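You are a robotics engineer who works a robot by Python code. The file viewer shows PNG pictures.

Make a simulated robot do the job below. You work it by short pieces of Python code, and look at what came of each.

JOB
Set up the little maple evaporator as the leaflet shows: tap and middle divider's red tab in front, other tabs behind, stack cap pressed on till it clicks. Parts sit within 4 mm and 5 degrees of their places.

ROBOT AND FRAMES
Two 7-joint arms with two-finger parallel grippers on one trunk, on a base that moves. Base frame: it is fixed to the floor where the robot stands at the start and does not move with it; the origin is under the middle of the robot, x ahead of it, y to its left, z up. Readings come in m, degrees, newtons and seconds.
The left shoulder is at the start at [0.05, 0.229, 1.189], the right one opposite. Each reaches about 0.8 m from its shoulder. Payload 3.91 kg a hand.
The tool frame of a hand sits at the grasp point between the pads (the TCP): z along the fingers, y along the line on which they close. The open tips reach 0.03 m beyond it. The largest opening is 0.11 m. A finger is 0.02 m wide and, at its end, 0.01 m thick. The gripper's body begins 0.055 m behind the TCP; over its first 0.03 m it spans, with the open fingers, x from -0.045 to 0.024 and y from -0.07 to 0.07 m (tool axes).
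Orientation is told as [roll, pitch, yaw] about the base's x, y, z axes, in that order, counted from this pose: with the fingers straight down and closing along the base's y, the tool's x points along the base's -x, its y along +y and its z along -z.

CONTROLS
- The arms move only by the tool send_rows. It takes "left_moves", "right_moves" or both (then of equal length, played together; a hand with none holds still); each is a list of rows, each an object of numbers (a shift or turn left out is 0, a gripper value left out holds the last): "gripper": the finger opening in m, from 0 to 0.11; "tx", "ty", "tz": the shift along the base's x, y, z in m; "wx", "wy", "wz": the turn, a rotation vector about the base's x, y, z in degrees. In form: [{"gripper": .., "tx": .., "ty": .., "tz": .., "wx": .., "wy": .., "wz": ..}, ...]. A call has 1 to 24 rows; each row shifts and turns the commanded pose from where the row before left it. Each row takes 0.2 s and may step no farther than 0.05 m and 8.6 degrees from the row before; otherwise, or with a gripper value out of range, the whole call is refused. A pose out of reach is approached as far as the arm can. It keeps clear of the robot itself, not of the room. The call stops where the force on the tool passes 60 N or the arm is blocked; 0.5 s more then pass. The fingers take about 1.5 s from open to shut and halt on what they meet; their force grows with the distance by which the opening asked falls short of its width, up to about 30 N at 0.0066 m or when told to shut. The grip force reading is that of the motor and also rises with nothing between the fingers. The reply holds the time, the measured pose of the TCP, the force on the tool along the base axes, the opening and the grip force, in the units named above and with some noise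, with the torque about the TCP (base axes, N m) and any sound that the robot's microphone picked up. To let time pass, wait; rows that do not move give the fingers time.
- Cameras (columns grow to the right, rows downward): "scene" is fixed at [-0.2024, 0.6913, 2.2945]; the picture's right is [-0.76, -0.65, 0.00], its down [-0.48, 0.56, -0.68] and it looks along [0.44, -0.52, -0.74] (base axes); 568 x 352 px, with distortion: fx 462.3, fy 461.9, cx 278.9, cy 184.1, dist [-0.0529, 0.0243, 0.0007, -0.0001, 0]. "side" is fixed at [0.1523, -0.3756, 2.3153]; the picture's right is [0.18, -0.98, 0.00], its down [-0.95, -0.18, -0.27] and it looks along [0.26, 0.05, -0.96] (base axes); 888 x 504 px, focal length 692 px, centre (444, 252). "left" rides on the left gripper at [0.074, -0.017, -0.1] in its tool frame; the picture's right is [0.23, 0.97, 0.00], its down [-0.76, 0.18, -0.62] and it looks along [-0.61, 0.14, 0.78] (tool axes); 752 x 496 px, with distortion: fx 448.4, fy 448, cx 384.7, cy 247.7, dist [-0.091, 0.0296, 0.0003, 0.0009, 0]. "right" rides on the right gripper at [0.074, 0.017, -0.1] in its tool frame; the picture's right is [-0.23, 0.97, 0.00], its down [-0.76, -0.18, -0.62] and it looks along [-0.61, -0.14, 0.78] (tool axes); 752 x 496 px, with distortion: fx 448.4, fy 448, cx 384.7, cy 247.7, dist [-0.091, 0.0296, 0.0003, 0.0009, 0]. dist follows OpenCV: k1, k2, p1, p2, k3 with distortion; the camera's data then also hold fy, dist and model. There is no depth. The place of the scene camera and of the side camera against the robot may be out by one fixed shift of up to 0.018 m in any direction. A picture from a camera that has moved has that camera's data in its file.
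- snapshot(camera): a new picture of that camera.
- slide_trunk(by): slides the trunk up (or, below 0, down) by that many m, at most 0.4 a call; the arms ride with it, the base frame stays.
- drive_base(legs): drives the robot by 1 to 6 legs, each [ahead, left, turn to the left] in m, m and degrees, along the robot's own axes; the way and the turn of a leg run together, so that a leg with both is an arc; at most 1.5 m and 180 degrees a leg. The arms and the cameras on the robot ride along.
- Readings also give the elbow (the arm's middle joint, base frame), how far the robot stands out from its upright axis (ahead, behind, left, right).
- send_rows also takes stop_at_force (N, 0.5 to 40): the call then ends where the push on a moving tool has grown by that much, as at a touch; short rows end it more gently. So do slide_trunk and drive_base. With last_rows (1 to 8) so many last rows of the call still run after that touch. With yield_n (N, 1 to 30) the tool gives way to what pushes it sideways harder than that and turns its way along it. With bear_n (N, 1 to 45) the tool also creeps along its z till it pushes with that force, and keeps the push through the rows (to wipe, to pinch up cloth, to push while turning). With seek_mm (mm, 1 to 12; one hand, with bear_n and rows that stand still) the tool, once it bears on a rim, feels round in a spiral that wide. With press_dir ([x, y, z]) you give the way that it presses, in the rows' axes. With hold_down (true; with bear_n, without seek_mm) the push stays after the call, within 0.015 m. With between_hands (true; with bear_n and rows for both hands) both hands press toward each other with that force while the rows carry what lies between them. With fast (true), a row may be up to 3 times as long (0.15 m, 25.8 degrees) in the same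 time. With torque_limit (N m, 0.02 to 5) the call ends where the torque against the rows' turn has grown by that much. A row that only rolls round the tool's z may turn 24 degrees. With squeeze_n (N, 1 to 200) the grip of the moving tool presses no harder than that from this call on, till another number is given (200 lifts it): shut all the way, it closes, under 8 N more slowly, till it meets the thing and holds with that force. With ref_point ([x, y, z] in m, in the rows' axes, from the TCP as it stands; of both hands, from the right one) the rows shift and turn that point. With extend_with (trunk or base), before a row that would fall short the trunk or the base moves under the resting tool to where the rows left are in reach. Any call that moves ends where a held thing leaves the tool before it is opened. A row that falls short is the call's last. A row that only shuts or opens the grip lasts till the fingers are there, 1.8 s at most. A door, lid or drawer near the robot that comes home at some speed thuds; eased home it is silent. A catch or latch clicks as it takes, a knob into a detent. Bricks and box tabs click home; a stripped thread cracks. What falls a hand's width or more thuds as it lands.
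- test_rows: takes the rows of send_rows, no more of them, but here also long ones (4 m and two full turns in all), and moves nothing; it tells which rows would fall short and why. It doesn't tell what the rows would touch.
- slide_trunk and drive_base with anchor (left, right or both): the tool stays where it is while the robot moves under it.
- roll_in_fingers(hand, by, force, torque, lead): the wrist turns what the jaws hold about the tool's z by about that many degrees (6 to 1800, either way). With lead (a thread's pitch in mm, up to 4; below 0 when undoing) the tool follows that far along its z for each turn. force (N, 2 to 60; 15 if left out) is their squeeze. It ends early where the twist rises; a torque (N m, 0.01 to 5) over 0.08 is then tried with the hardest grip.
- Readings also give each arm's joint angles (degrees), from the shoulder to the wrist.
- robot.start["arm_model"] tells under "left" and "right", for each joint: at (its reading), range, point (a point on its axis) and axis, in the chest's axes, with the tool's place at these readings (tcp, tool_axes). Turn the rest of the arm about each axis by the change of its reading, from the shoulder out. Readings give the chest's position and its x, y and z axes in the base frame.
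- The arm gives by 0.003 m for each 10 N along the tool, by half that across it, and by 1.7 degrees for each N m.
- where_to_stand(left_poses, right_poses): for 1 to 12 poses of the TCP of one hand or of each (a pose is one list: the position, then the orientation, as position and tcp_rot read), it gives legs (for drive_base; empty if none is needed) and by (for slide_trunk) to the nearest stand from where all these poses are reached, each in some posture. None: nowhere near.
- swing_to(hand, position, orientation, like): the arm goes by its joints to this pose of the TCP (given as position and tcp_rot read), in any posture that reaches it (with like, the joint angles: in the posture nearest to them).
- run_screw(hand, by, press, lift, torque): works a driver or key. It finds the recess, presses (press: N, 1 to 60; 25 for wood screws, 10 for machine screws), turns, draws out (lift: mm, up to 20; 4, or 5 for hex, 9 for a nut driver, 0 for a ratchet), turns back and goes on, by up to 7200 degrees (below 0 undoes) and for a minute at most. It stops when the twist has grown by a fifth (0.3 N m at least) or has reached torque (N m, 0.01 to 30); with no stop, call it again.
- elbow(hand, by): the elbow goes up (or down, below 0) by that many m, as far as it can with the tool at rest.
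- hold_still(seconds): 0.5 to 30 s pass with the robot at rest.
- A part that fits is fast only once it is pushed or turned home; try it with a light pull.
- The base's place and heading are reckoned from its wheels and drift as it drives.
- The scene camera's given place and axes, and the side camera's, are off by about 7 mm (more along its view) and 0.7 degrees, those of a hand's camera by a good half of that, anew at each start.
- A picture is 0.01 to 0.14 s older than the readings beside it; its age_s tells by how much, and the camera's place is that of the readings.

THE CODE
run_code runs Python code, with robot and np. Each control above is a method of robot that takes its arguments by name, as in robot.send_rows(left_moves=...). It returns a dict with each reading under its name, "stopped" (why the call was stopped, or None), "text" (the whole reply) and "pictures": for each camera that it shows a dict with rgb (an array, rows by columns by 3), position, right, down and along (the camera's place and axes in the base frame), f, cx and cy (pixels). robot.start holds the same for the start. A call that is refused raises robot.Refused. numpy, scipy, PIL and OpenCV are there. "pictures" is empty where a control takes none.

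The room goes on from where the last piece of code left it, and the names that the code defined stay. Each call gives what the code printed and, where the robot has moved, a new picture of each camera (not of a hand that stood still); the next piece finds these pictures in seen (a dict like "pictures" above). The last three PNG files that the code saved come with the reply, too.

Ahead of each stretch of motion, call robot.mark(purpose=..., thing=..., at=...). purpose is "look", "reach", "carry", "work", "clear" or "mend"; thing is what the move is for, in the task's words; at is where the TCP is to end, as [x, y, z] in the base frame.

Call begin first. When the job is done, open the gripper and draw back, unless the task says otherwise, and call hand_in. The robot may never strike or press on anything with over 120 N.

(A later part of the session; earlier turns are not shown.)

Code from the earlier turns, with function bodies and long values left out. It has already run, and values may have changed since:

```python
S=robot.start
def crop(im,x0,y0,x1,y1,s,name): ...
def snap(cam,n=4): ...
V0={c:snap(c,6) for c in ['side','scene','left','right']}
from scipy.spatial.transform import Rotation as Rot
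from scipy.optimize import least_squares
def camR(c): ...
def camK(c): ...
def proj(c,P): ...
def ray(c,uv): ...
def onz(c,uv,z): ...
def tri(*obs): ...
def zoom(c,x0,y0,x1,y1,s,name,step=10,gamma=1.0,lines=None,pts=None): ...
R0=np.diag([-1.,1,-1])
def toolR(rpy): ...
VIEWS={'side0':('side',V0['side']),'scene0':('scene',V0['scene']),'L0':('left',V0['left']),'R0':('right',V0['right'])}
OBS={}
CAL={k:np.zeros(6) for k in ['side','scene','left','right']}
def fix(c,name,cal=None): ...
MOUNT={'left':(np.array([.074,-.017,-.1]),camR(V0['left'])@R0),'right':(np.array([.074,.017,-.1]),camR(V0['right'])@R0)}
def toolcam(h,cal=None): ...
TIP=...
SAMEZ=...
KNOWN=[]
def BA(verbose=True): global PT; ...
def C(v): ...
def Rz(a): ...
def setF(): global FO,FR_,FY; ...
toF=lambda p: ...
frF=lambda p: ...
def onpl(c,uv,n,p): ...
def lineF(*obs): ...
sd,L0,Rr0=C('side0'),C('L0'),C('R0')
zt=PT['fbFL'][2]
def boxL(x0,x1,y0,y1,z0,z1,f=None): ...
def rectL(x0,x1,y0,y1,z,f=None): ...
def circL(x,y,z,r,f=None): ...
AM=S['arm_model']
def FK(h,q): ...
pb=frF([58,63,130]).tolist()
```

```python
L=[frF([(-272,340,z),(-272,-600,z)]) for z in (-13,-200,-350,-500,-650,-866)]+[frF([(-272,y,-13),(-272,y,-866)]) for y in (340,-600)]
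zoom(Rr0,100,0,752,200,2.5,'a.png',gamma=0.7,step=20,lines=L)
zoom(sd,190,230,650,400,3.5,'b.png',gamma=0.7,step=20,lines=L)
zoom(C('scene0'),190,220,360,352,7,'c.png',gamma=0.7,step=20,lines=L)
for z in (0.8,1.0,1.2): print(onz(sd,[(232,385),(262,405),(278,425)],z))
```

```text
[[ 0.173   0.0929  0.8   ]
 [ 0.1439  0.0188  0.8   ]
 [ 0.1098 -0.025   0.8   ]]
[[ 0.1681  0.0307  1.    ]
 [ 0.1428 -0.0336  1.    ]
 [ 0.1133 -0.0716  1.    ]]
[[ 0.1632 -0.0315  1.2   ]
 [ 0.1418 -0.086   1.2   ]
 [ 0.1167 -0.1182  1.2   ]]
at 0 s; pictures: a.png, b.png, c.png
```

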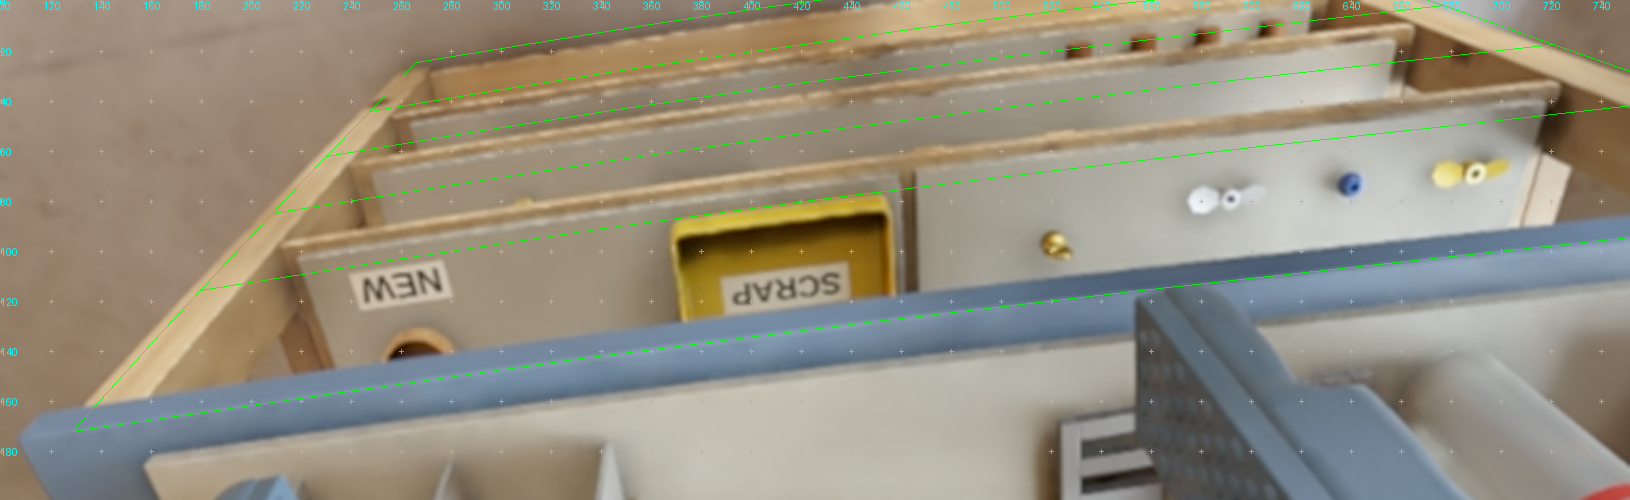

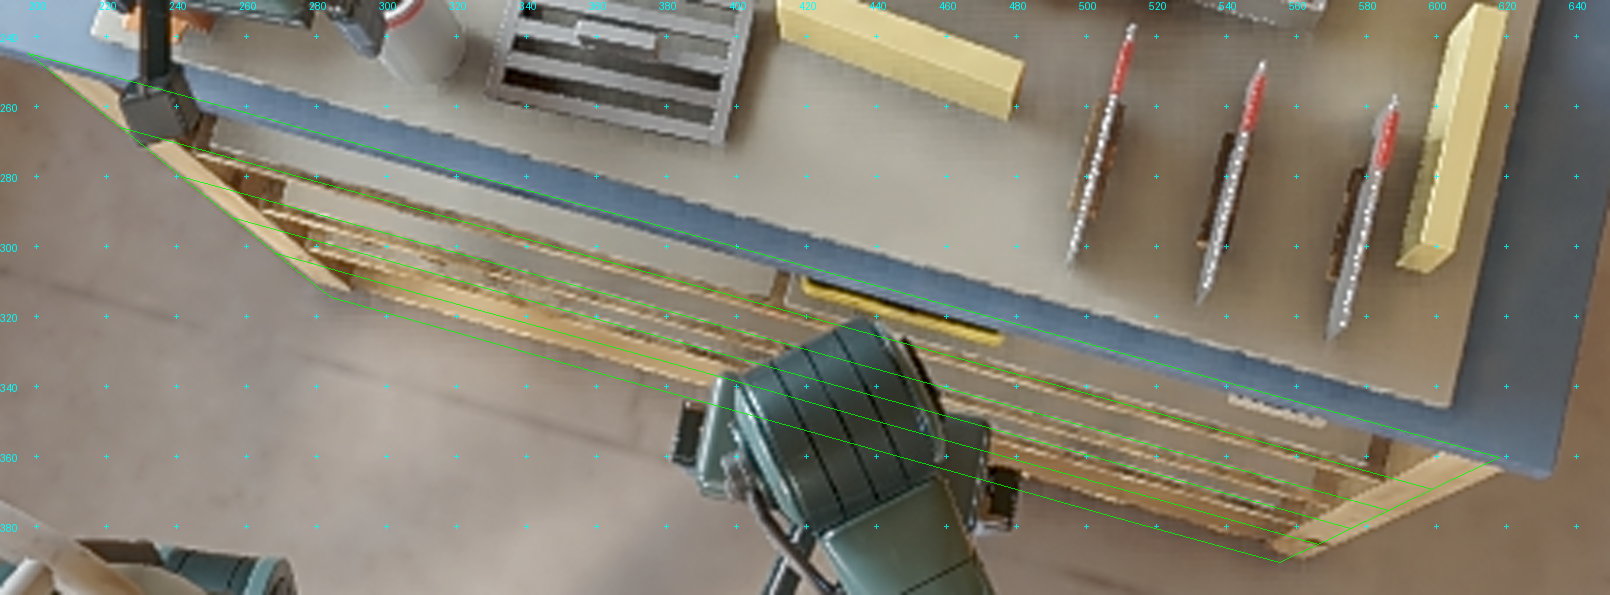

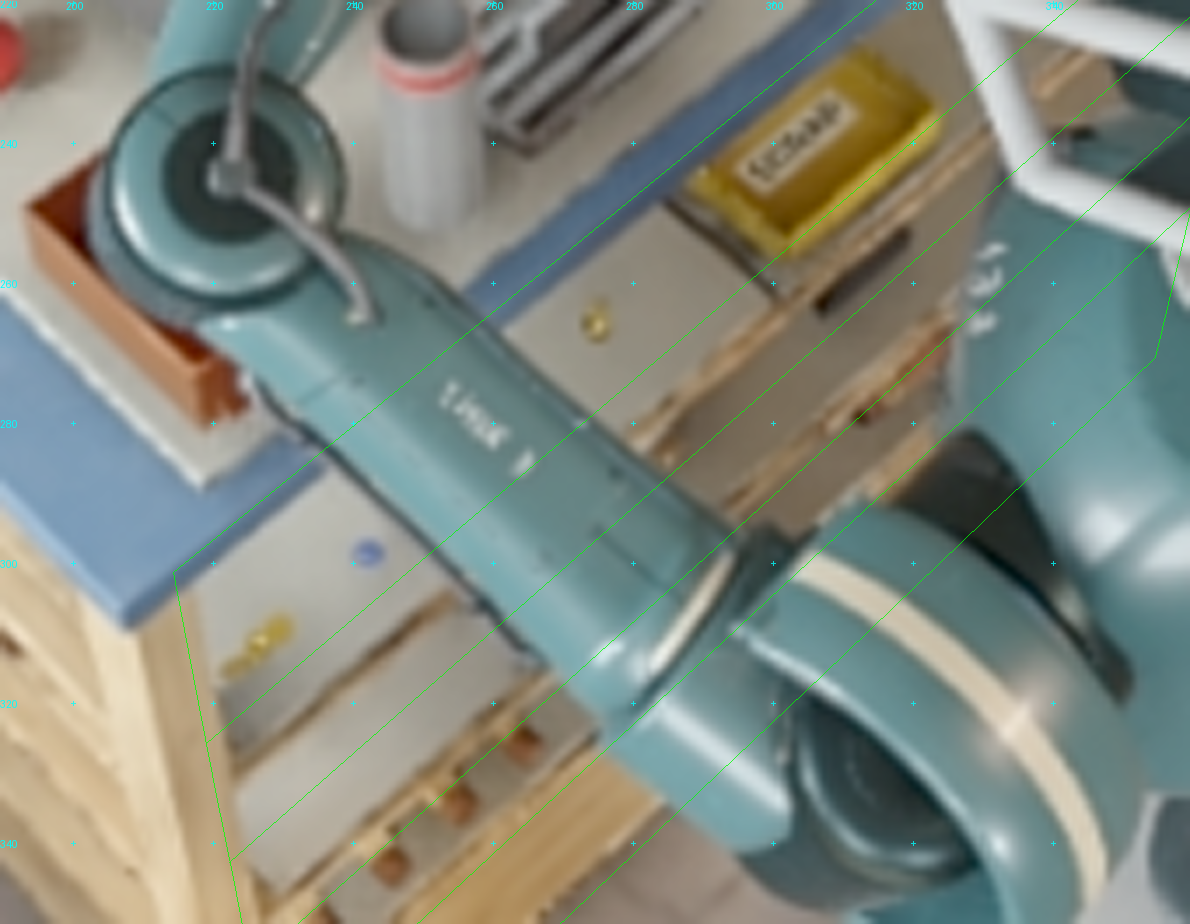

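```python
robot.mark(purpose='reach',thing='first fire brick of the evaporator',at=frF([-94,-51,357]).tolist())
r=robot.drive_base(legs=[[0.186,-0.120,-5.0]])
print(r['text'])
```

```text
clock: 6.0
left_position: [0.5461, -0.1284, 1.2252]
left_tcp_rot: [0.0, 0.0, -3.6]
left_wrist_force: [-0.1, 1.1, -0.9]
left_moment: [-0.05, 0.0, 0.0]
left_finger_gap: 0.1101
left_finger_force: 0.1
left_joint angles: [114.6, 9.6, -80.4, 80.2, 112.5, -106.7, 76.0]
left_elbow: [0.4782, 0.1525, 1.3207]
right_position: [0.3557, -0.4421, 1.2604]
right_tcp_rot: [0.0, 0.0, -3.6]
right_wrist_force: [0.5, -1.1, 1.0]
right_moment: [0.02, 0.02, 0.01]
right_finger_gap: 0.1098
right_finger_force: 0.1
right_joint angles: [20.3, 119.7, 20.3, 119.1, -42.5, 107.9, -143.0]
right_elbow: [0.1126, -0.5861, 1.3455]
trunk travel left (down, up): [-0.409, 0.094]
robot x, y, heading: [0.1338, -0.0897, -3.6]
stands out: [0.461, 0.295, 0.324, 0.569]
chest position: [0.1323, -0.0907, 1.1876]
chest axes: [[0.998, -0.0629, 0.0], [0.0629, 0.998, 0.0], [0.0, 0.0, 1.0]]
stops so far: 1
stopped in leg 1: the robot was blocked (the scanner: something stands in the base's way); the commanded pose is now the measured one
at 6 s; pictures: scene, right, left, side
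```

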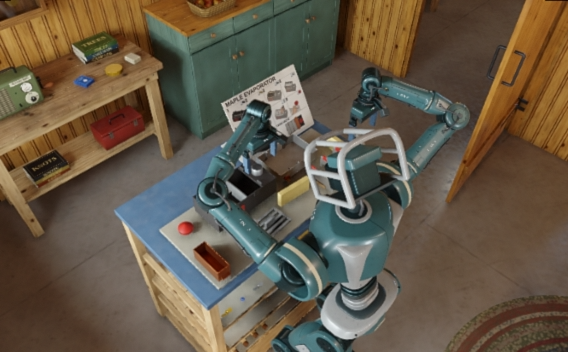

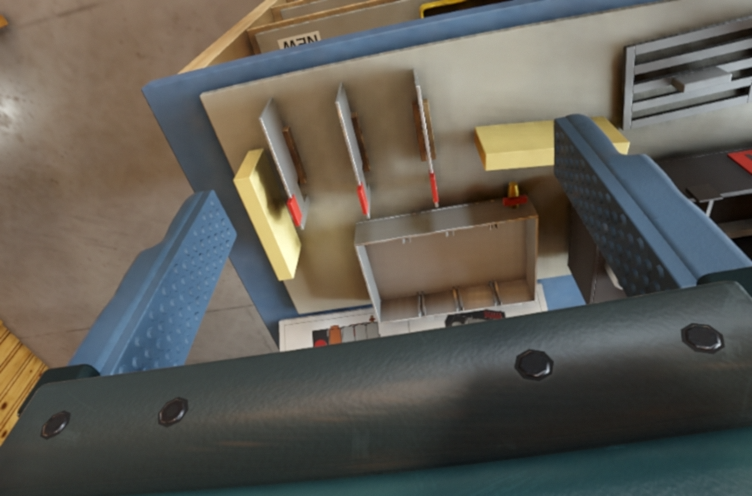

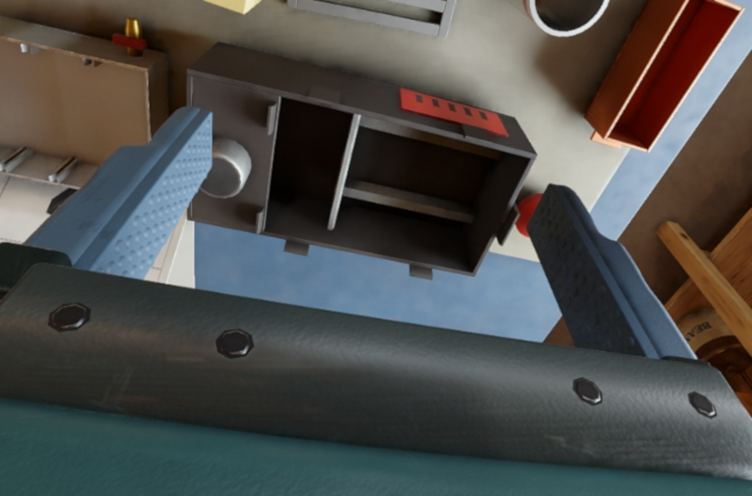

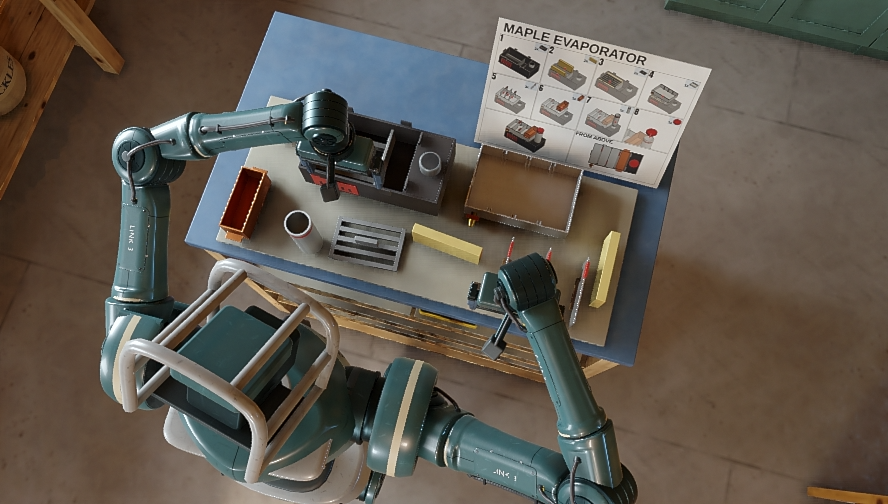

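```python
V1={c:snap(c,5) for c in ['side','left','right']}
VIEWS['L1']=('left',V1['left']);VIEWS['R1']=('right',V1['right']);VIEWS['side1']=('side',V1['side'])
def tool(h,c):
    R=camR(c).T@MOUNT[h][1]; return c['position']-R@MOUNT[h][0],R
def rpy(R): return Rot.from_matrix(R@R0).as_euler('xyz',degrees=True)
for h in('left','right'): p,R=tool(h,V1[h]); print(p,rpy(R))
pts=np.array(list(PT.values()))
zoom(C('L1'),170,0,560,290,4,'a.png',gamma=0.55,step=10,pts=pts)
zoom(C('R1'),130,50,450,300,5,'b.png',gamma=0.8,step=10,pts=pts)
zoom(C('R1'),340,30,700,340,4,'c.png',gamma=0.8,step=10,pts=pts)
```

```text
[ 0.5476 -0.1272  1.2257] [-0.0604 -0.0247 -3.5909]
[ 0.3551 -0.4431  1.2605] [ 0.0393  0.1504 -3.6172]
at 6 s; pictures: a.png, b.png, c.png
```

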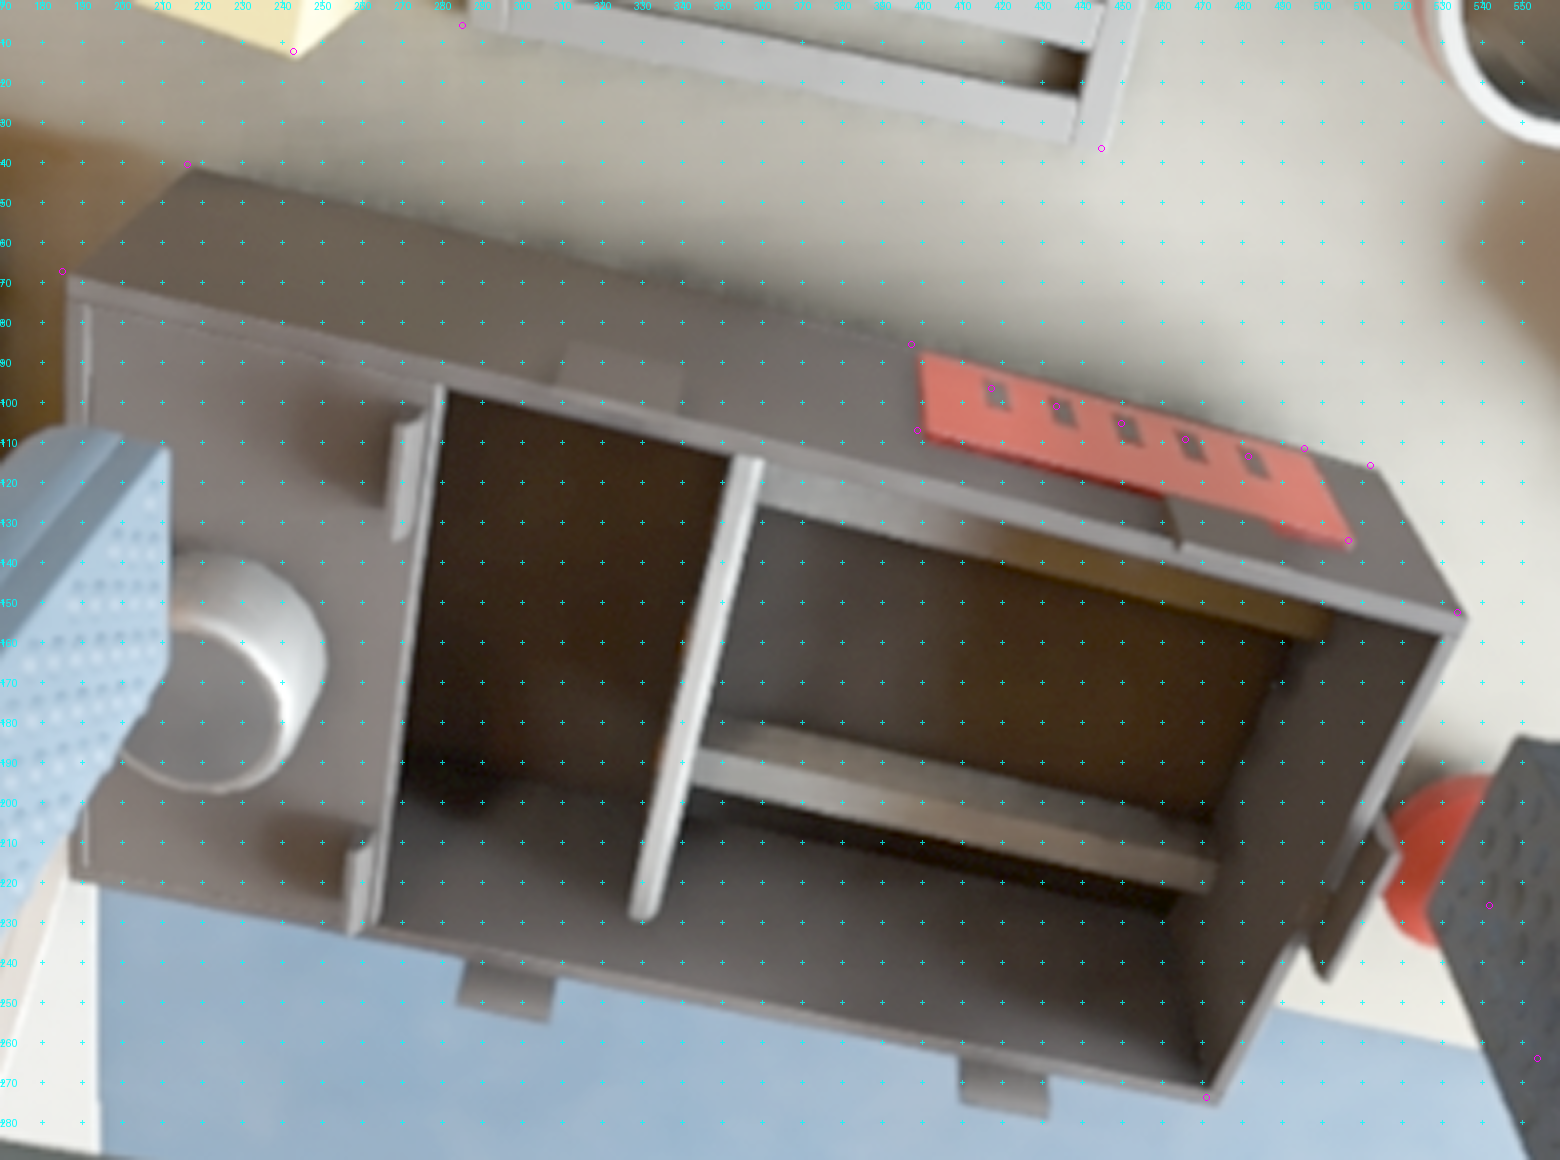

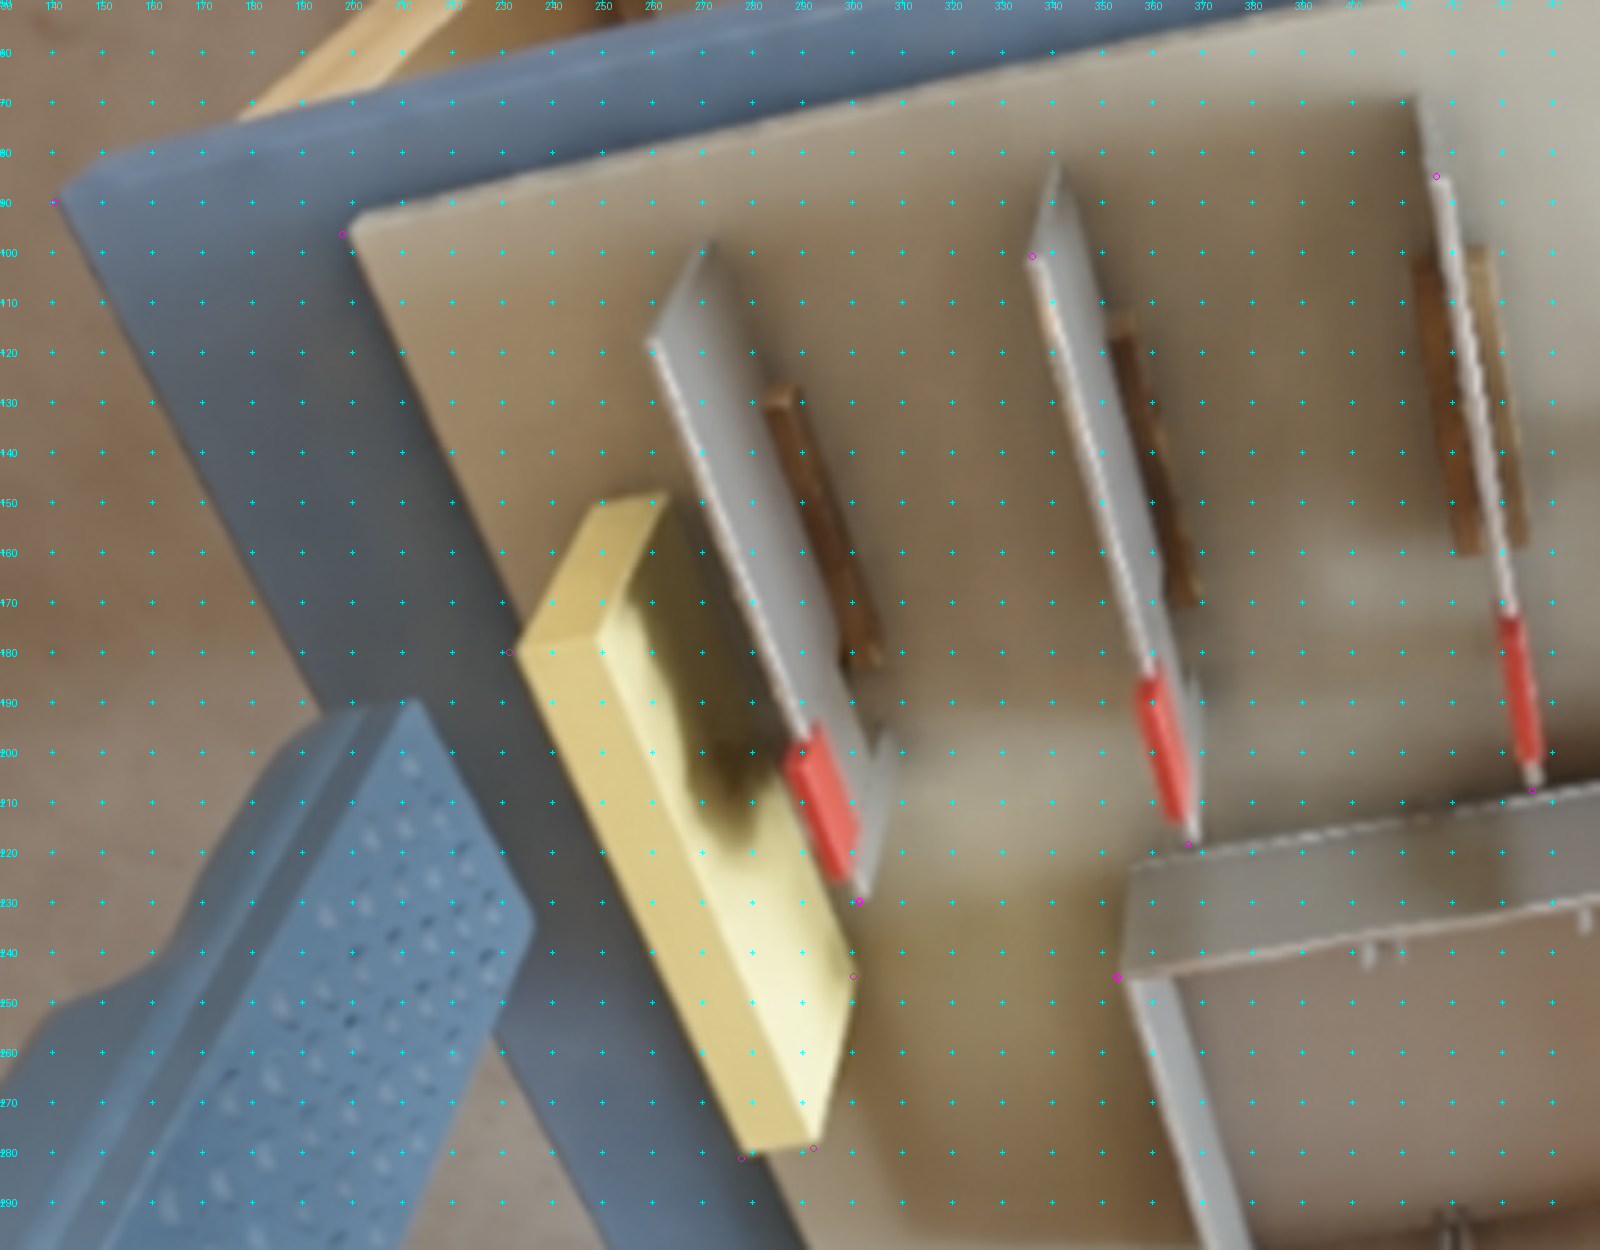

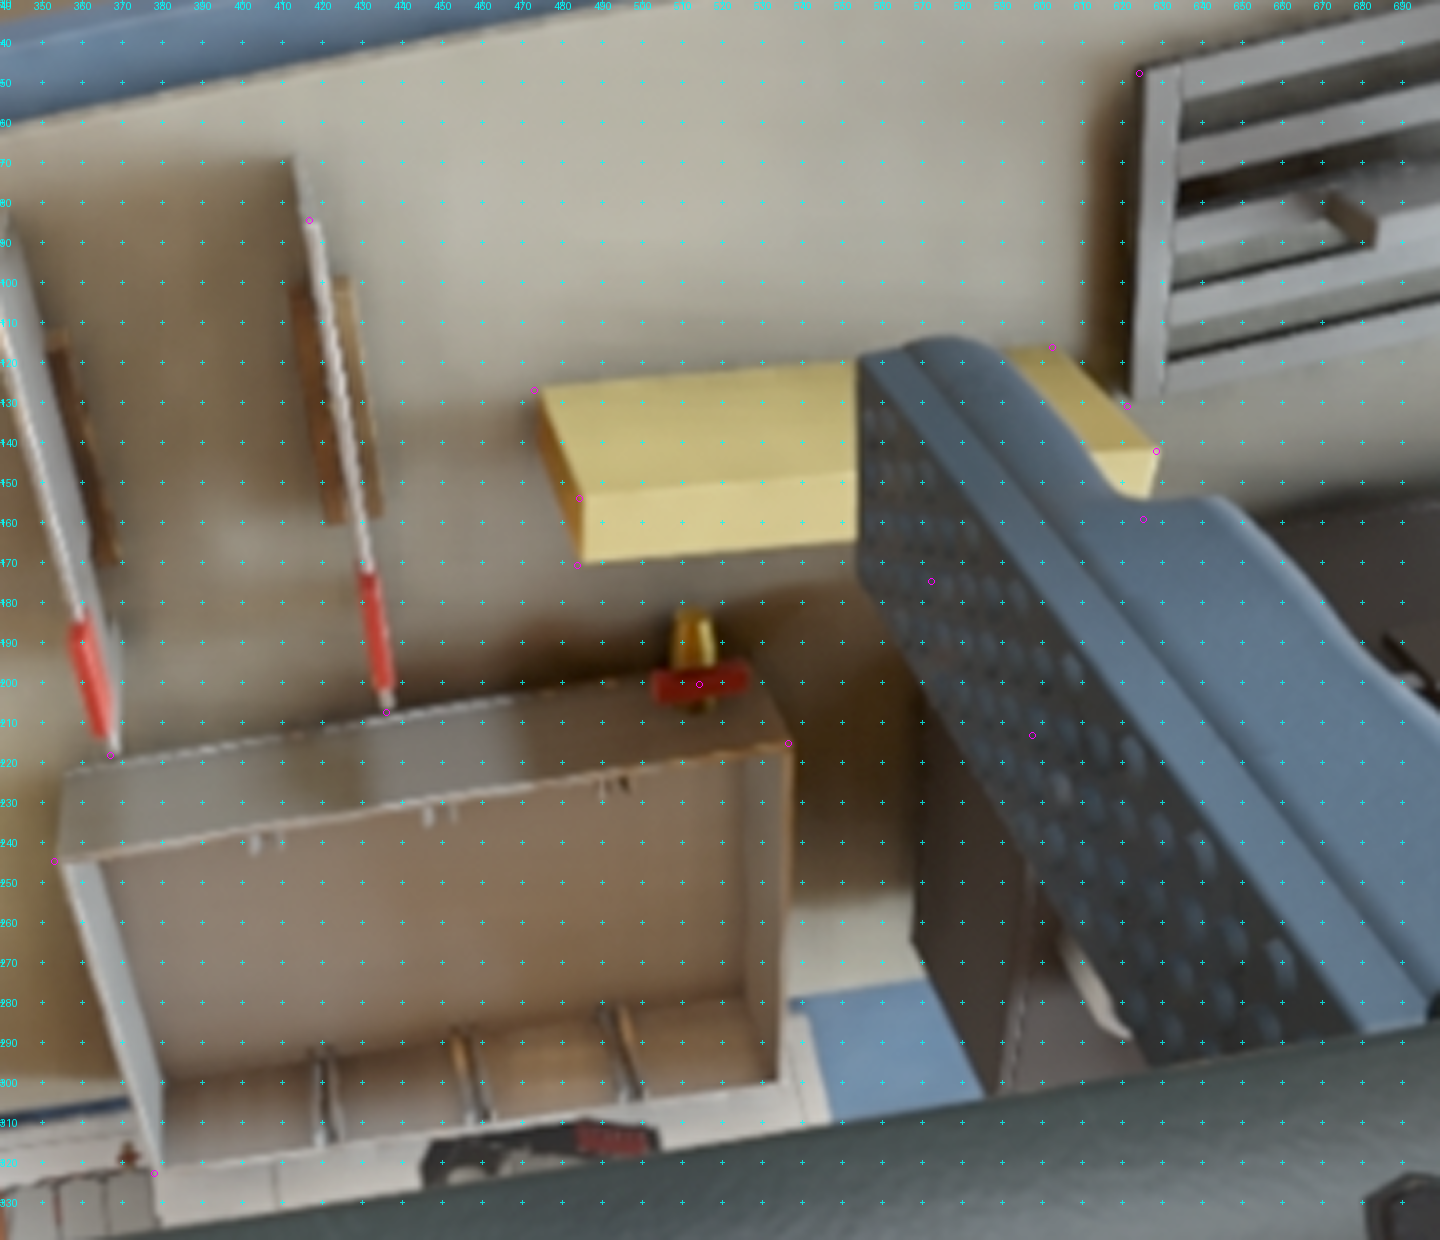

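```python
LOG=[]
def log(r): 
    global LAST
    LAST={k:v for k,v in r.items() if k not in('pictures','arm_model')}; LOG.append(LAST); return LAST
log(r)
def chest(rr,pool=None):
    pool=pool or LOG
    xy=np.mean([a['chest position'][:2] for a in pool if 'chest position' in a]+[a['robot x, y, heading'][:2] for a in pool if 'robot x, y, heading' in a],0)
    z=np.mean([a['chest position'][2]+a['trunk travel left (down, up)'][1] for a in LOG+[S] if 'chest position' in a])-rr['trunk travel left (down, up)'][1]
    A=np.array(rr['chest axes']); hd=np.degrees(np.arctan2(A[0,1],A[0,0]))
    return np.r_[xy,z],Rz(hd)
def fkpose(h,rr,pool=None):
    c,R=chest(rr,pool); p,Rt,_=FK(h,rr[h+'_joint angles']); u,s,vt=np.linalg.svd(R@Rt); return c+R@p,u@vt
def setpose(c,h,p,R):
    o=dict(c); o['position']=p+R@MOUNT[h][0]; o['right'],o['down'],o['along']=MOUNT[h][1]@R.T; o['tp']=p; o['tR']=R; return o
for h,v0,v1 in(('left','L0','L1'),('right','R0','R1')):
    print(h,S[h+'_position'],tool(h,V0[h])[0],FK(h,S[h+'_joint angles'])[0]+[0,0,1.1882])
    print(h,LAST[h+'_position'],tool(h,V1[h])[0],tool(h,seen[h])[0],tool(h,r['pictures'][h])[0] if h in r['pictures'] else None,fkpose(h,LAST)[0])
    p=np.mean([S[h+'_position'],tool(h,V0[h])[0],FK(h,S[h+'_joint angles'])[0]+[0,0,1.1885]],0); VIEWS[v0]=(h,setpose(V0[h],h,p,toolR([0,0,0])))
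    p=np.mean([LAST[h+'_position'],tool(h,V1[h])[0],fkpose(h,LAST)[0]],0); VIEWS[v1]=(h,setpose(V1[h],h,p,toolR([0,0,-3.606])))
OBS['L1']=dict(fbFL=(536,154),fbFLb=(513.7,117),fbFR=(186,68),fbFRb=(217.3,41.5),fbBL=(473.5,275.7),fbBR=(186.7,219),v5=(418.5,98.3),v4=(435,102.5),v3=(451.5,106.7),v2=(467.3,111),v1=(483,115),
  dTL=(508,136.7),dTR=(400.5,109.3),dBR=(399,87),dBL=(496.5,113),aBL=(243.5,14),gBL=(445.5,37.3),brB=(330,229.3),tb1a=(409,275),tb1b=(431.5,279.3),tb2a=(283.5,250.3),tb2b=(306.5,255.3),col=(218,175.3))
OBS['side0'].update(fbBR=(455.3,138.3),brB=(392,128.7),tb1a=(352.5,107.3),tb1b=(341.5,104.5),tb2a=(411,122.7),tb2b=(400.5,120),bFL=(595.7,298.8),bFLb=(588.3,305.3),d3F=(572.7,323.5),col=(429.3,160.8))
OBS['R1']=dict(tabFR=(141,89.5),matFR=(199.3,95.5),bFR=(232.7,179.7),bFL=(248.7,177),bFLb=(263.3,147.7),bBL=(293.5,277.7),bBR=(278.7,280.5),bBLb=(301,244.5),d1F=(417.5,84.5),d1B=(436.7,206.5),d2F=(336.5,100.7),d2B=(368.3,217.7),d3F=(259.7,117.3),d3B=(302.5,229),
  pFR=(354,244.3),pFL=(537.5,214.7),pBR=(378.5,322.5),tap=(514.5,200),aFR=(485.3,153),aBR=(484.7,170.3),aFRb=(474.5,126.3),aFL=(629.3,141.3),aFLb=(603.5,115.7),gFR=(625.5,46.7),gBR=(622,130))
SAMEZ[0]+=['bFLb'];SAMEZ[2]+=['fbBR'];SAMEZ[5]+=['bFL'];SAMEZ[8]+=['d3F'];SAMEZ.append(['tb1a','tb1b','tb2a','tb2b'])
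PRE=['L0','R0']; ODO=np.zeros(3); EV={}
def odo(c,o):
    R=Rot.from_rotvec([0,0,o[2]]).as_matrix(); d=dict(c); d['position']=R@c['position']+[o[0],o[1],0]
    for k in('right','down','along'): d[k]=R@c[k]
    return d
def C(v):
    n,c=VIEWS[v]
    return fix(odo(c,ODO) if v in PRE else c,n,CAL[n]+EV.get(v,0))
def BA(verbose=True,show=None):
    global PT,ODO
    names=[k for k in dict.fromkeys(k for v in OBS for k in OBS[v]) if sum(k in OBS[v] for v in OBS)>1]
    idx={k:i for i,k in enumerate(names)}; cams=list(CAL)
    P0=np.array([tri(*[(C(v),OBS[v][k]) for v in OBS if k in OBS[v]])[0] for k in names])
    hv=[v for v in OBS if VIEWS[v][0] in('left','right')]; o0=27+6*len(hv)
    def res(x,rep=False):
        cal={c:x[6*i:6*i+6] for i,c in enumerate(cams)}; e={v:x[27+6*i:33+6*i] for i,v in enumerate(hv)}
        Pn=x[o0:].reshape(-1,3); r=[x[24:27]/.005]
        for v in OBS:
            n,c=VIEWS[v]; ks=[k for k in OBS[v] if k in idx]
            if v in PRE: c=odo(c,x[24:27])
            d=proj(fix(c,n,cal[n]+e.get(v,0)),Pn[[idx[k] for k in ks]])-np.array([OBS[v][k] for k in ks])
            if rep: print(v,'rms',np.sqrt((d**2).mean()).round(2),{k:tuple(a.round(1).tolist()) for k,a in zip(ks,d) if np.abs(a).max()>1.0},(e.get(v,np.zeros(1))*1000).round(1))
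            r.append(d.ravel()/(0.4 if n in('side','scene') else 0.5))
        for h in TIP:
            d=proj(toolcam(h,cal[h]),[a for a,b in TIP[h]])-np.array([b for a,b in TIP[h]])
            if rep: print(h,'tips',d.round(1).tolist())
            r.append(d.ravel()/1.5)
        for c in cams:
            s=(.012,.012) if c in('side','scene') else (.003,.006)
            r+= [cal[c][:3]/s[0],cal[c][3:]/s[1]]
        for v in hv: r+=[e[v][:3]/.0005,e[v][3:]/.001]
        for g in SAMEZ:
            z=Pn[[idx[k] for k in g if k in idx],2]
            if len(z): r.append((z-z.mean())/.0004)
        for k,ax,val,sg in KNOWN:
            ks=k if isinstance(k,list) else [k]
            r.append([(Pn[[idx[j] for j in ks]].mean(0)@np.array(ax)-val)/sg])
        return np.concatenate(r)
    x0=np.r_[np.concatenate([CAL[c] for c in cams]),ODO,np.concatenate([EV.get(v,np.zeros(6)) for v in hv]),P0.ravel()]
    s=least_squares(res,x0,loss='soft_l1',f_scale=2,x_scale=.001,ftol=1e-4,max_nfev=12)
    for i,c in enumerate(cams): CAL[c]=s.x[6*i:6*i+6]
    for i,v in enumerate(hv): EV[v]=s.x[27+6*i:33+6*i]
    ODO=s.x[24:27]; PT=dict(zip(names,s.x[o0:].reshape(-1,3))); setF()
    if verbose:
        res(s.x,True); cov=np.linalg.inv(s.jac.T@s.jac); sdv=np.sqrt(np.diag(cov))[o0:].reshape(-1,3)
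        for c in cams: print(c,CAL[c][:3]*1000,np.degrees(CAL[c][3:]))
        print('odo',ODO,'F',FO,FY)
        for k in (show or names): print(k,PT[k],toF(PT[k]).round(1),(sdv[idx[k]]*1000).round(1))
def setF():
    global FO,FY,FR_
    d=PT['fbFL']-PT['fbFR']+PT['fbBL']-PT['fbBR']; FY=np.degrees(np.arctan2(-d[0],d[1])); FR_=Rz(FY)
    FO=(PT['fbFL']+PT['fbFR']+PT['fbBL']+PT['fbBR'])/4; FO[2]=PT['matFL'][2]
BA()
```

```text
left [0.4157, -0.0106, 1.2236] [ 0.417  -0.0112  1.2239] [ 0.4163 -0.0109  1.2232]
left [0.5461, -0.1284, 1.2252] [ 0.5476 -0.1272  1.2257] [ 0.5476 -0.1272  1.2257] None [ 0.5479 -0.1273  1.2232]
right [0.245, -0.3367, 1.2598] [ 0.2453 -0.3381  1.2604] [ 0.2446 -0.3368  1.26  ]
right [0.3557, -0.4421, 1.2604] [ 0.3551 -0.4431  1.2605] [ 0.3551 -0.4431  1.2605] None [ 0.356  -0.4417  1.26  ]
side0 rms 0.28 {} [0.]
L0 rms 0.22 {} [-0.   0.1 -0.2 -0.2  0.   0.3]
R0 rms 0.25 {} [ 0.  -0.   0.1  0.   0.2 -0.2]
scene0 rms 0.32 {'gFR': (1.0, -0.4)} [0.]
L1 rms 0.14 {} [-0.  -0.1  0.4  0.1  0.1 -0.2]
R1 rms 0.17 {} [-0.   0.  -0.2 -0.  -0.1  0.1]
left tips [[0.5, -0.9], [-0.4, 1.5], [0.9, -1.3], [-1.0, 1.0]]
right tips [[0.6, -0.6], [0.7, 0.5], [-0.6, -0.9], [-0.5, 1.1]]
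side [-2.0662 16.5663  0.1973] [ 0.1109  0.0151 -0.1127]
scene [7.4608 6.623  4.9686] [ 0.1201  0.5437 -0.1328]
left [-0.5618  2.2358  2.7126] [-0.1255  0.3317  0.1194]
right [ 0.7557 -0.4237  4.0891] [-0.1062  0.283  -0.1138]
odo [ 0.0011 -0.0002  0.0011] F [ 0.6915 -0.1315  0.868 ] -5.026429684736519
matBL [0.8271 0.1592 0.8679] [109.5 301.4  -0. ] [2.7 2.2 2.1]
matBR [ 0.7515 -0.6998  0.868 ] [ 109.5 -560.9    0. ] [2.3 2.4 2.1]
matFR [ 0.3923 -0.668   0.8679] [-251.1 -560.6   -0.1] [1.3 2.1 2.1]
matFL [0.4689 0.1906 0.868 ] [-250.   301.3    0. ] [1.6 2.  2.1]
tabFL [0.4557 0.2625 0.8546] [-269.5  371.9  -13.4] [1.8 2.3 2.3]
tabFR [ 0.3677 -0.736   0.8546] [-269.7 -630.5  -13.3] [1.5 2.4 2.3]
fbFL [0.6302 0.0247 0.9669] [-74.8 150.2  99. ] [1.4 1.3 1.8]
fbBL [0.7792 0.0112 0.9671] [ 74.8 149.8  99.1] [2.1 1.5 1.8]
fbFR [ 0.6039 -0.2746  0.9668] [ -74.8 -150.2   98.8] [1.2 0.9 1.8]
fbFLb [0.6303 0.0248 0.8832] [-74.7 150.3  15.3] [1.7 1.5 2.3]
fbFRb [ 0.6041 -0.2745  0.8832] [ -74.5 -150.1   15.3] [1.4 1.1 2.3]
v1 [ 0.622  -0.0173  0.9164] [-79.3 107.7  48.4] [1.5 1.2 2. ]
v2 [ 0.6207 -0.0332  0.9163] [-79.1  91.7  48.4] [1.5 1.2 2. ]
v3 [ 0.6194 -0.0492  0.9164] [-79.1  75.7  48.4] [1.5 1.1 2. ]
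v4 [ 0.618  -0.0653  0.9163] [-79.1  59.5  48.4] [1.4 1.1 2. ]
v5 [ 0.6166 -0.0813  0.9163] [-79.1  43.5  48.4] [1.4 1.1 2. ]
dTL [0.6255 0.0009 0.9499] [-77.4 126.1  82. ] [1.6 1.3 2.3]
dTR [ 0.6176 -0.0994  0.9484] [-76.4  25.5  80.4] [1.5 1.  2.3]
dBR [ 0.6152 -0.0996  0.8984] [-78.9  25.1  30.4] [1.6 1.1 2.6]
dBL [0.6242 0.001  0.898 ] [-78.7 126.1  30.1] [1.7 1.4 2.7]
aBL [ 0.5634 -0.2358  0.9385] [-118.5 -115.1   70.5] [1.1 0.9 1.8]
aBR [ 0.5363 -0.3834  0.9386] [-132.6 -264.6   70.6] [1.2 1.  1.8]
aFR [ 0.5166 -0.3798  0.9384] [-152.5 -262.6   70.5] [1.1 0.9 1.8]
aFL [ 0.5438 -0.2329  0.9385] [-138.3 -114.    70.5] [1.1 0.9 1.8]
aFLb [ 0.5449 -0.2324  0.8682] [-137.2 -113.3    0.2] [1.3 1.  2.1]
aFRb [ 0.5177 -0.38    0.868 ] [-151.4 -262.8    0.1] [1.3 1.1 2.1]
bBL [ 0.6215 -0.6399  0.9385] [ -25.2 -512.6   70.5] [1.7 1.9 1.8]
bBR [ 0.6199 -0.6595  0.9385] [ -25.1 -532.2   70.6] [1.7 2.  1.8]
bFR [ 0.47   -0.6451  0.9385] [-175.7 -531.    70.5] [1.3 1.8 1.8]
bBLb [ 0.622  -0.6403  0.868 ] [ -24.7 -512.9    0. ] [1.8 2.  2.1]
pFL [ 0.6268 -0.3292  0.917 ] [ -47.1 -202.6   49.1] [1.4 1.1 2.1]
pFR [ 0.6071 -0.5546  0.9171] [ -47.  -428.8   49.1] [1.6 1.6 2.1]
pBR [ 0.7542 -0.567   0.9171] [ 100.6 -428.3   49.1] [2.1 1.8 2.1]
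tap [ 0.6101 -0.3508  0.8999] [ -61.9 -225.6   31.9] [1.5 1.1 2.2]
gBL [ 0.5686 -0.0621  0.8739] [-128.5   58.3    6. ] [1.4 1.1 2.1]
gBR [ 0.5664 -0.213   0.8741] [-117.5  -92.2    6.1] [1.3 1.  2.1]
gFR [ 0.4696 -0.2112  0.8739] [-214.1  -98.9    5.9] [1.1 0.9 2.1]
gFL [ 0.4727 -0.061   0.8739] [-224.1   51.1    6. ] [1.2 1.1 2.1]
apex [0.7403 0.0928 0.9121] [ 28.9 227.7  44.2] [2.7 1.9 3.3]
stk [ 0.4999 -0.014   1.0071] [-201.2  100.3  139.2] [1.4 1.1 2.7]
d1B [ 0.5729 -0.4426  0.93  ] [ -90.9 -320.2   62. ] [1.5 1.1 2. ]
d1F [ 0.4307 -0.4298  0.9302] [-233.7 -320.    62.3] [1. 1. 2.]
d2B [ 0.5651 -0.5221  0.9301] [ -91.8 -400.2   62.2] [1.5 1.4 2. ]
d2F [ 0.4236 -0.5092  0.9302] [-233.8 -399.7   62.3] [1.1 1.2 2. ]
d3B [ 0.5585 -0.6018  0.93  ] [ -91.4 -480.1   62.1] [1.5 1.7 2. ]
fbBR [ 0.7529 -0.2873  0.967 ] [  74.8 -149.8   99. ] [1.8 1.2 1.8]
brB [ 0.7613 -0.147   0.9423] [70.8 -9.3 74.4] [2.8 1.2 3.7]
tb1a [ 0.7763 -0.061   0.9821] [ 78.3  77.7 114.1] [2.1 1.3 2.2]
tb1b [ 0.7784 -0.0367  0.9821] [ 78.2 102.1 114.1] [2.1 1.4 2.2]
tb2a [ 0.7643 -0.1893  0.9821] [ 77.6 -51.2 114.1] [2.  1.1 2.2]
tb2b [ 0.7668 -0.1665  0.9821] [ 78.  -28.2 114.2] [2.  1.1 2.2]
bFL [ 0.4719 -0.6266  0.9385] [-175.4 -512.4   70.6] [1.3 1.8 1.8]
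bFLb [ 0.4723 -0.626   0.868 ] [-175.1 -511.8    0.1] [1.4 1.9 2.1]
d3F [ 0.4166 -0.5889  0.9302] [-233.8 -479.7   62.2] [1.2 1.6 2. ]
col [ 0.6815 -0.2451  0.9939] [  -0.1 -114.   126. ] [1.8 1.  2.6]
at 6 s; pictures: none, as the robot has not moved
```

```python
CMD={'left':np.r_[VIEWS['L1'][1]['tp'],0,0,-3.6],'right':np.r_[VIEWS['R1'][1]['tp'],0,0,-3.6]}
GR={'left':.11,'right':.11}
def W(x,y,z,yaw,pitch=0,roll=0): return np.r_[frF([x,y,z]),roll,pitch,FY+yaw]
def plan(start,wps,rad=.04,v=.044,w=8.0,n=None):
    Pw=[np.array(start,float)]+[np.array(a,float) for a in wps]; pts=[Pw[0]]
    for i in range(1,len(Pw)-1):
        a,b,c=Pw[i-1:i+2]; la=np.linalg.norm((b-a)[:3])+1e-9; lc=np.linalg.norm((c-b)[:3])+1e-9
        rr=rad[i-1] if isinstance(rad,(list,tuple)) else rad
        p=b+(a-b)*min(.5,rr/la); q=b+(c-b)*min(.5,1.5*rr/lc)
        pts+=list(np.linspace(pts[-1],p,30)[1:])
        pts+=[(1-t)**2*p+2*t*(1-t)*b+t*t*q for t in np.linspace(0,1,30)[1:]]
    pts+=list(np.linspace(pts[-1],Pw[-1],30)[1:]); pts=np.array(pts)
    d=np.diff(pts,axis=0); cst=np.maximum(np.linalg.norm(d[:,:3],axis=1)/v,np.linalg.norm(d[:,3:],axis=1)/w)+1e-9
    s=np.r_[0,np.cumsum(cst)]
    def prof(N): return np.minimum(1,np.minimum((np.arange(N)+.8)/2,(N-np.arange(N)-.3)/2.5))
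    N=1
    while prof(N).sum()<s[-1]: N+=1
    if n: N=max(N,n)
    u=np.r_[0,np.cumsum(prof(N))]; u*=s[-1]/u[-1]
    return np.array([np.interp(u,s,pts[:,k]) for k in range(6)]).T
def torows(T,grip=None,gat=0):
    rows=[]
    for i in range(1,len(T)):
        t=T[i,:3]-T[i-1,:3]; w=Rot.from_matrix(toolR(T[i,3:])@toolR(T[i-1,3:]).T).as_rotvec(degrees=True)
        ro=dict(zip(['tx','ty','tz','wx','wy','wz'],[float(a) for a in np.r_[t,w]]))
        if grip is not None and i-1>=gat: ro['gripper']=float(grip)
        rows.append(ro)
    return rows
def show(r,hs):
    for h in hs:
        print(h,'F',toF(r[h+'_position']).round(1),'cmd',toF(CMD[h][:3]).round(1),'fk',toF(fkpose(h,r)[0]).round(1),'rot',r[h+'_tcp_rot'],CMD[h][3:].round(1),'\n  force',r[h+'_wrist_force'],'M',r[h+'_moment'],'gap',r[h+'_finger_gap'],r[h+'_finger_force'],'\n  q',r[h+'_joint angles'],'elbow',r[h+'_elbow'])
    keys=set(S.keys())
    print('t',r['clock'],'trunk',r['trunk travel left (down, up)'],'stopped',r['stopped'],[l for l in r['text'].split('\n') if l.split(':')[0] not in keys])
def go(left=None,right=None,lg=None,rg=None,gat=0,rad=.04,v=.044,w=8.0,n=None,quiet=False,**kw):
    wp={h:a for h,a in(('left',left),('right',right)) if a is not None}; g={'left':lg,'right':rg}
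    N=max([len(plan(CMD[h],wp[h],rad,v,w))-1 for h in wp]+[n or 0])
    T={h:plan(CMD[h],wp[h],rad,v,w,N) for h in wp}; rows={h:torows(T[h],g[h],gat) for h in wp}
    k=-(-N//24); m=-(-N//k)
    for i in range(0,N,m):
        r=robot.send_rows(**{h+'_moves':rows[h][i:i+m] for h in wp},**kw); log(r)
        for h in wp: CMD[h]=T[h][min(i+m,N)].copy()
        if r['stopped']:
            for h in wp:
                CMD[h][:3]=(np.array(r[h+'_position'])+fkpose(h,r)[0])/2; e=np.array(r[h+'_tcp_rot'])-CMD[h][3:]; CMD[h][3:]+=(e+180)%360-180
            break
    LAST['cmd']={h:CMD[h].copy() for h in CMD}
    if not quiet: show(r,wp)
    return r
def grip(h,g,**kw):
    r=robot.send_rows(**{h+'_moves':[{'gripper':g}]},**kw); log(r); LAST['cmd']={k:CMD[k].copy() for k in CMD}; show(r,[h]); return r
def test(h,wps):
    T=[CMD[h]]
    for a in wps:
        k=int(np.abs(a[3:]-T[-1][3:]).max()//120)+1; T+=list(np.linspace(T[-1],a,k+1)[1:])
    print(h,robot.test_rows(**{h+'_moves':torows(np.array(T))})['text'],'\n')
test('left',[W(-136,-195,180,-95.5),W(-136,-195,92,-95.5),W(-136,-195,230,-95),W(58.7,63,230,-90),W(58.7,63,128,-90)])
test('right',[W(-100,-522,180,0),W(-100,-522,92,0),W(-100,-522,240,0),W(-58.7,63,240,-90),W(-58.7,63,128,-90)])
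test('right',[W(-162,-320,180,0),W(-162,-320,70,0),W(-162,-320,260,0),W(0,97,260,0),W(0,97,170,0)])
test('right',[W(-162,-480,180,0),W(-162,-480,70,0),W(-162,-480,260,0),W(0,-12,260,0),W(0,-12,170,0)])
test('left',[W(29,228,150,0),W(29,228,40,0),W(29,228,330,0),W(0,-114,330,0),W(0,-114,260,0)])
```

```text
left left hand would fall short: row 3 (row 3: joint 2 at its end (1 is at the shoulder); short by 0.04 m and 0.0 degrees; another posture of the arm reaches the last pose; with extend_with the robot looks for a place from which the rows are in reach) 

right right hand would fall short: row 1, 2, 3, 4, 5 (row 1: joint 1, 7 at its end (1 is at the shoulder); short by 0.018 m and 0.0 degrees; another posture of the arm reaches the last pose; with extend_with the robot looks for a place from which the rows are in reach) 

right right hand would fall short: row 4, 5 (row 4: joint 1, 2 at its end (1 is at the shoulder); short by 0.244 m and 0.0 degrees; the last pose is in reach with the trunk moved by 0.05 m; with extend_with the robot looks for a place from which the rows are in reach) 

right right hand would fall short: row 4, 5 (row 4: joint 1, 2 at its end (1 is at the shoulder); short by 0.158 m and 0.0 degrees; another posture of the arm reaches the last pose; with extend_with the robot looks for a place from which the rows are in reach) 

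left left hand would fall short: row 4, 5 (row 4: joint 2, 4 at its end (1 is at the shoulder); short by 0.092 m and 0.0 degrees; no clear posture reaches the last pose from here; it does with the base 0.1 m ahead and 0.0 to the left; it does with the tool turned by [-3.0, -30.0, 0.0] degrees about the base axes; with extend_with the robot looks for a place from which the rows are in reach)
at 6 s; pictures: scene, side
```

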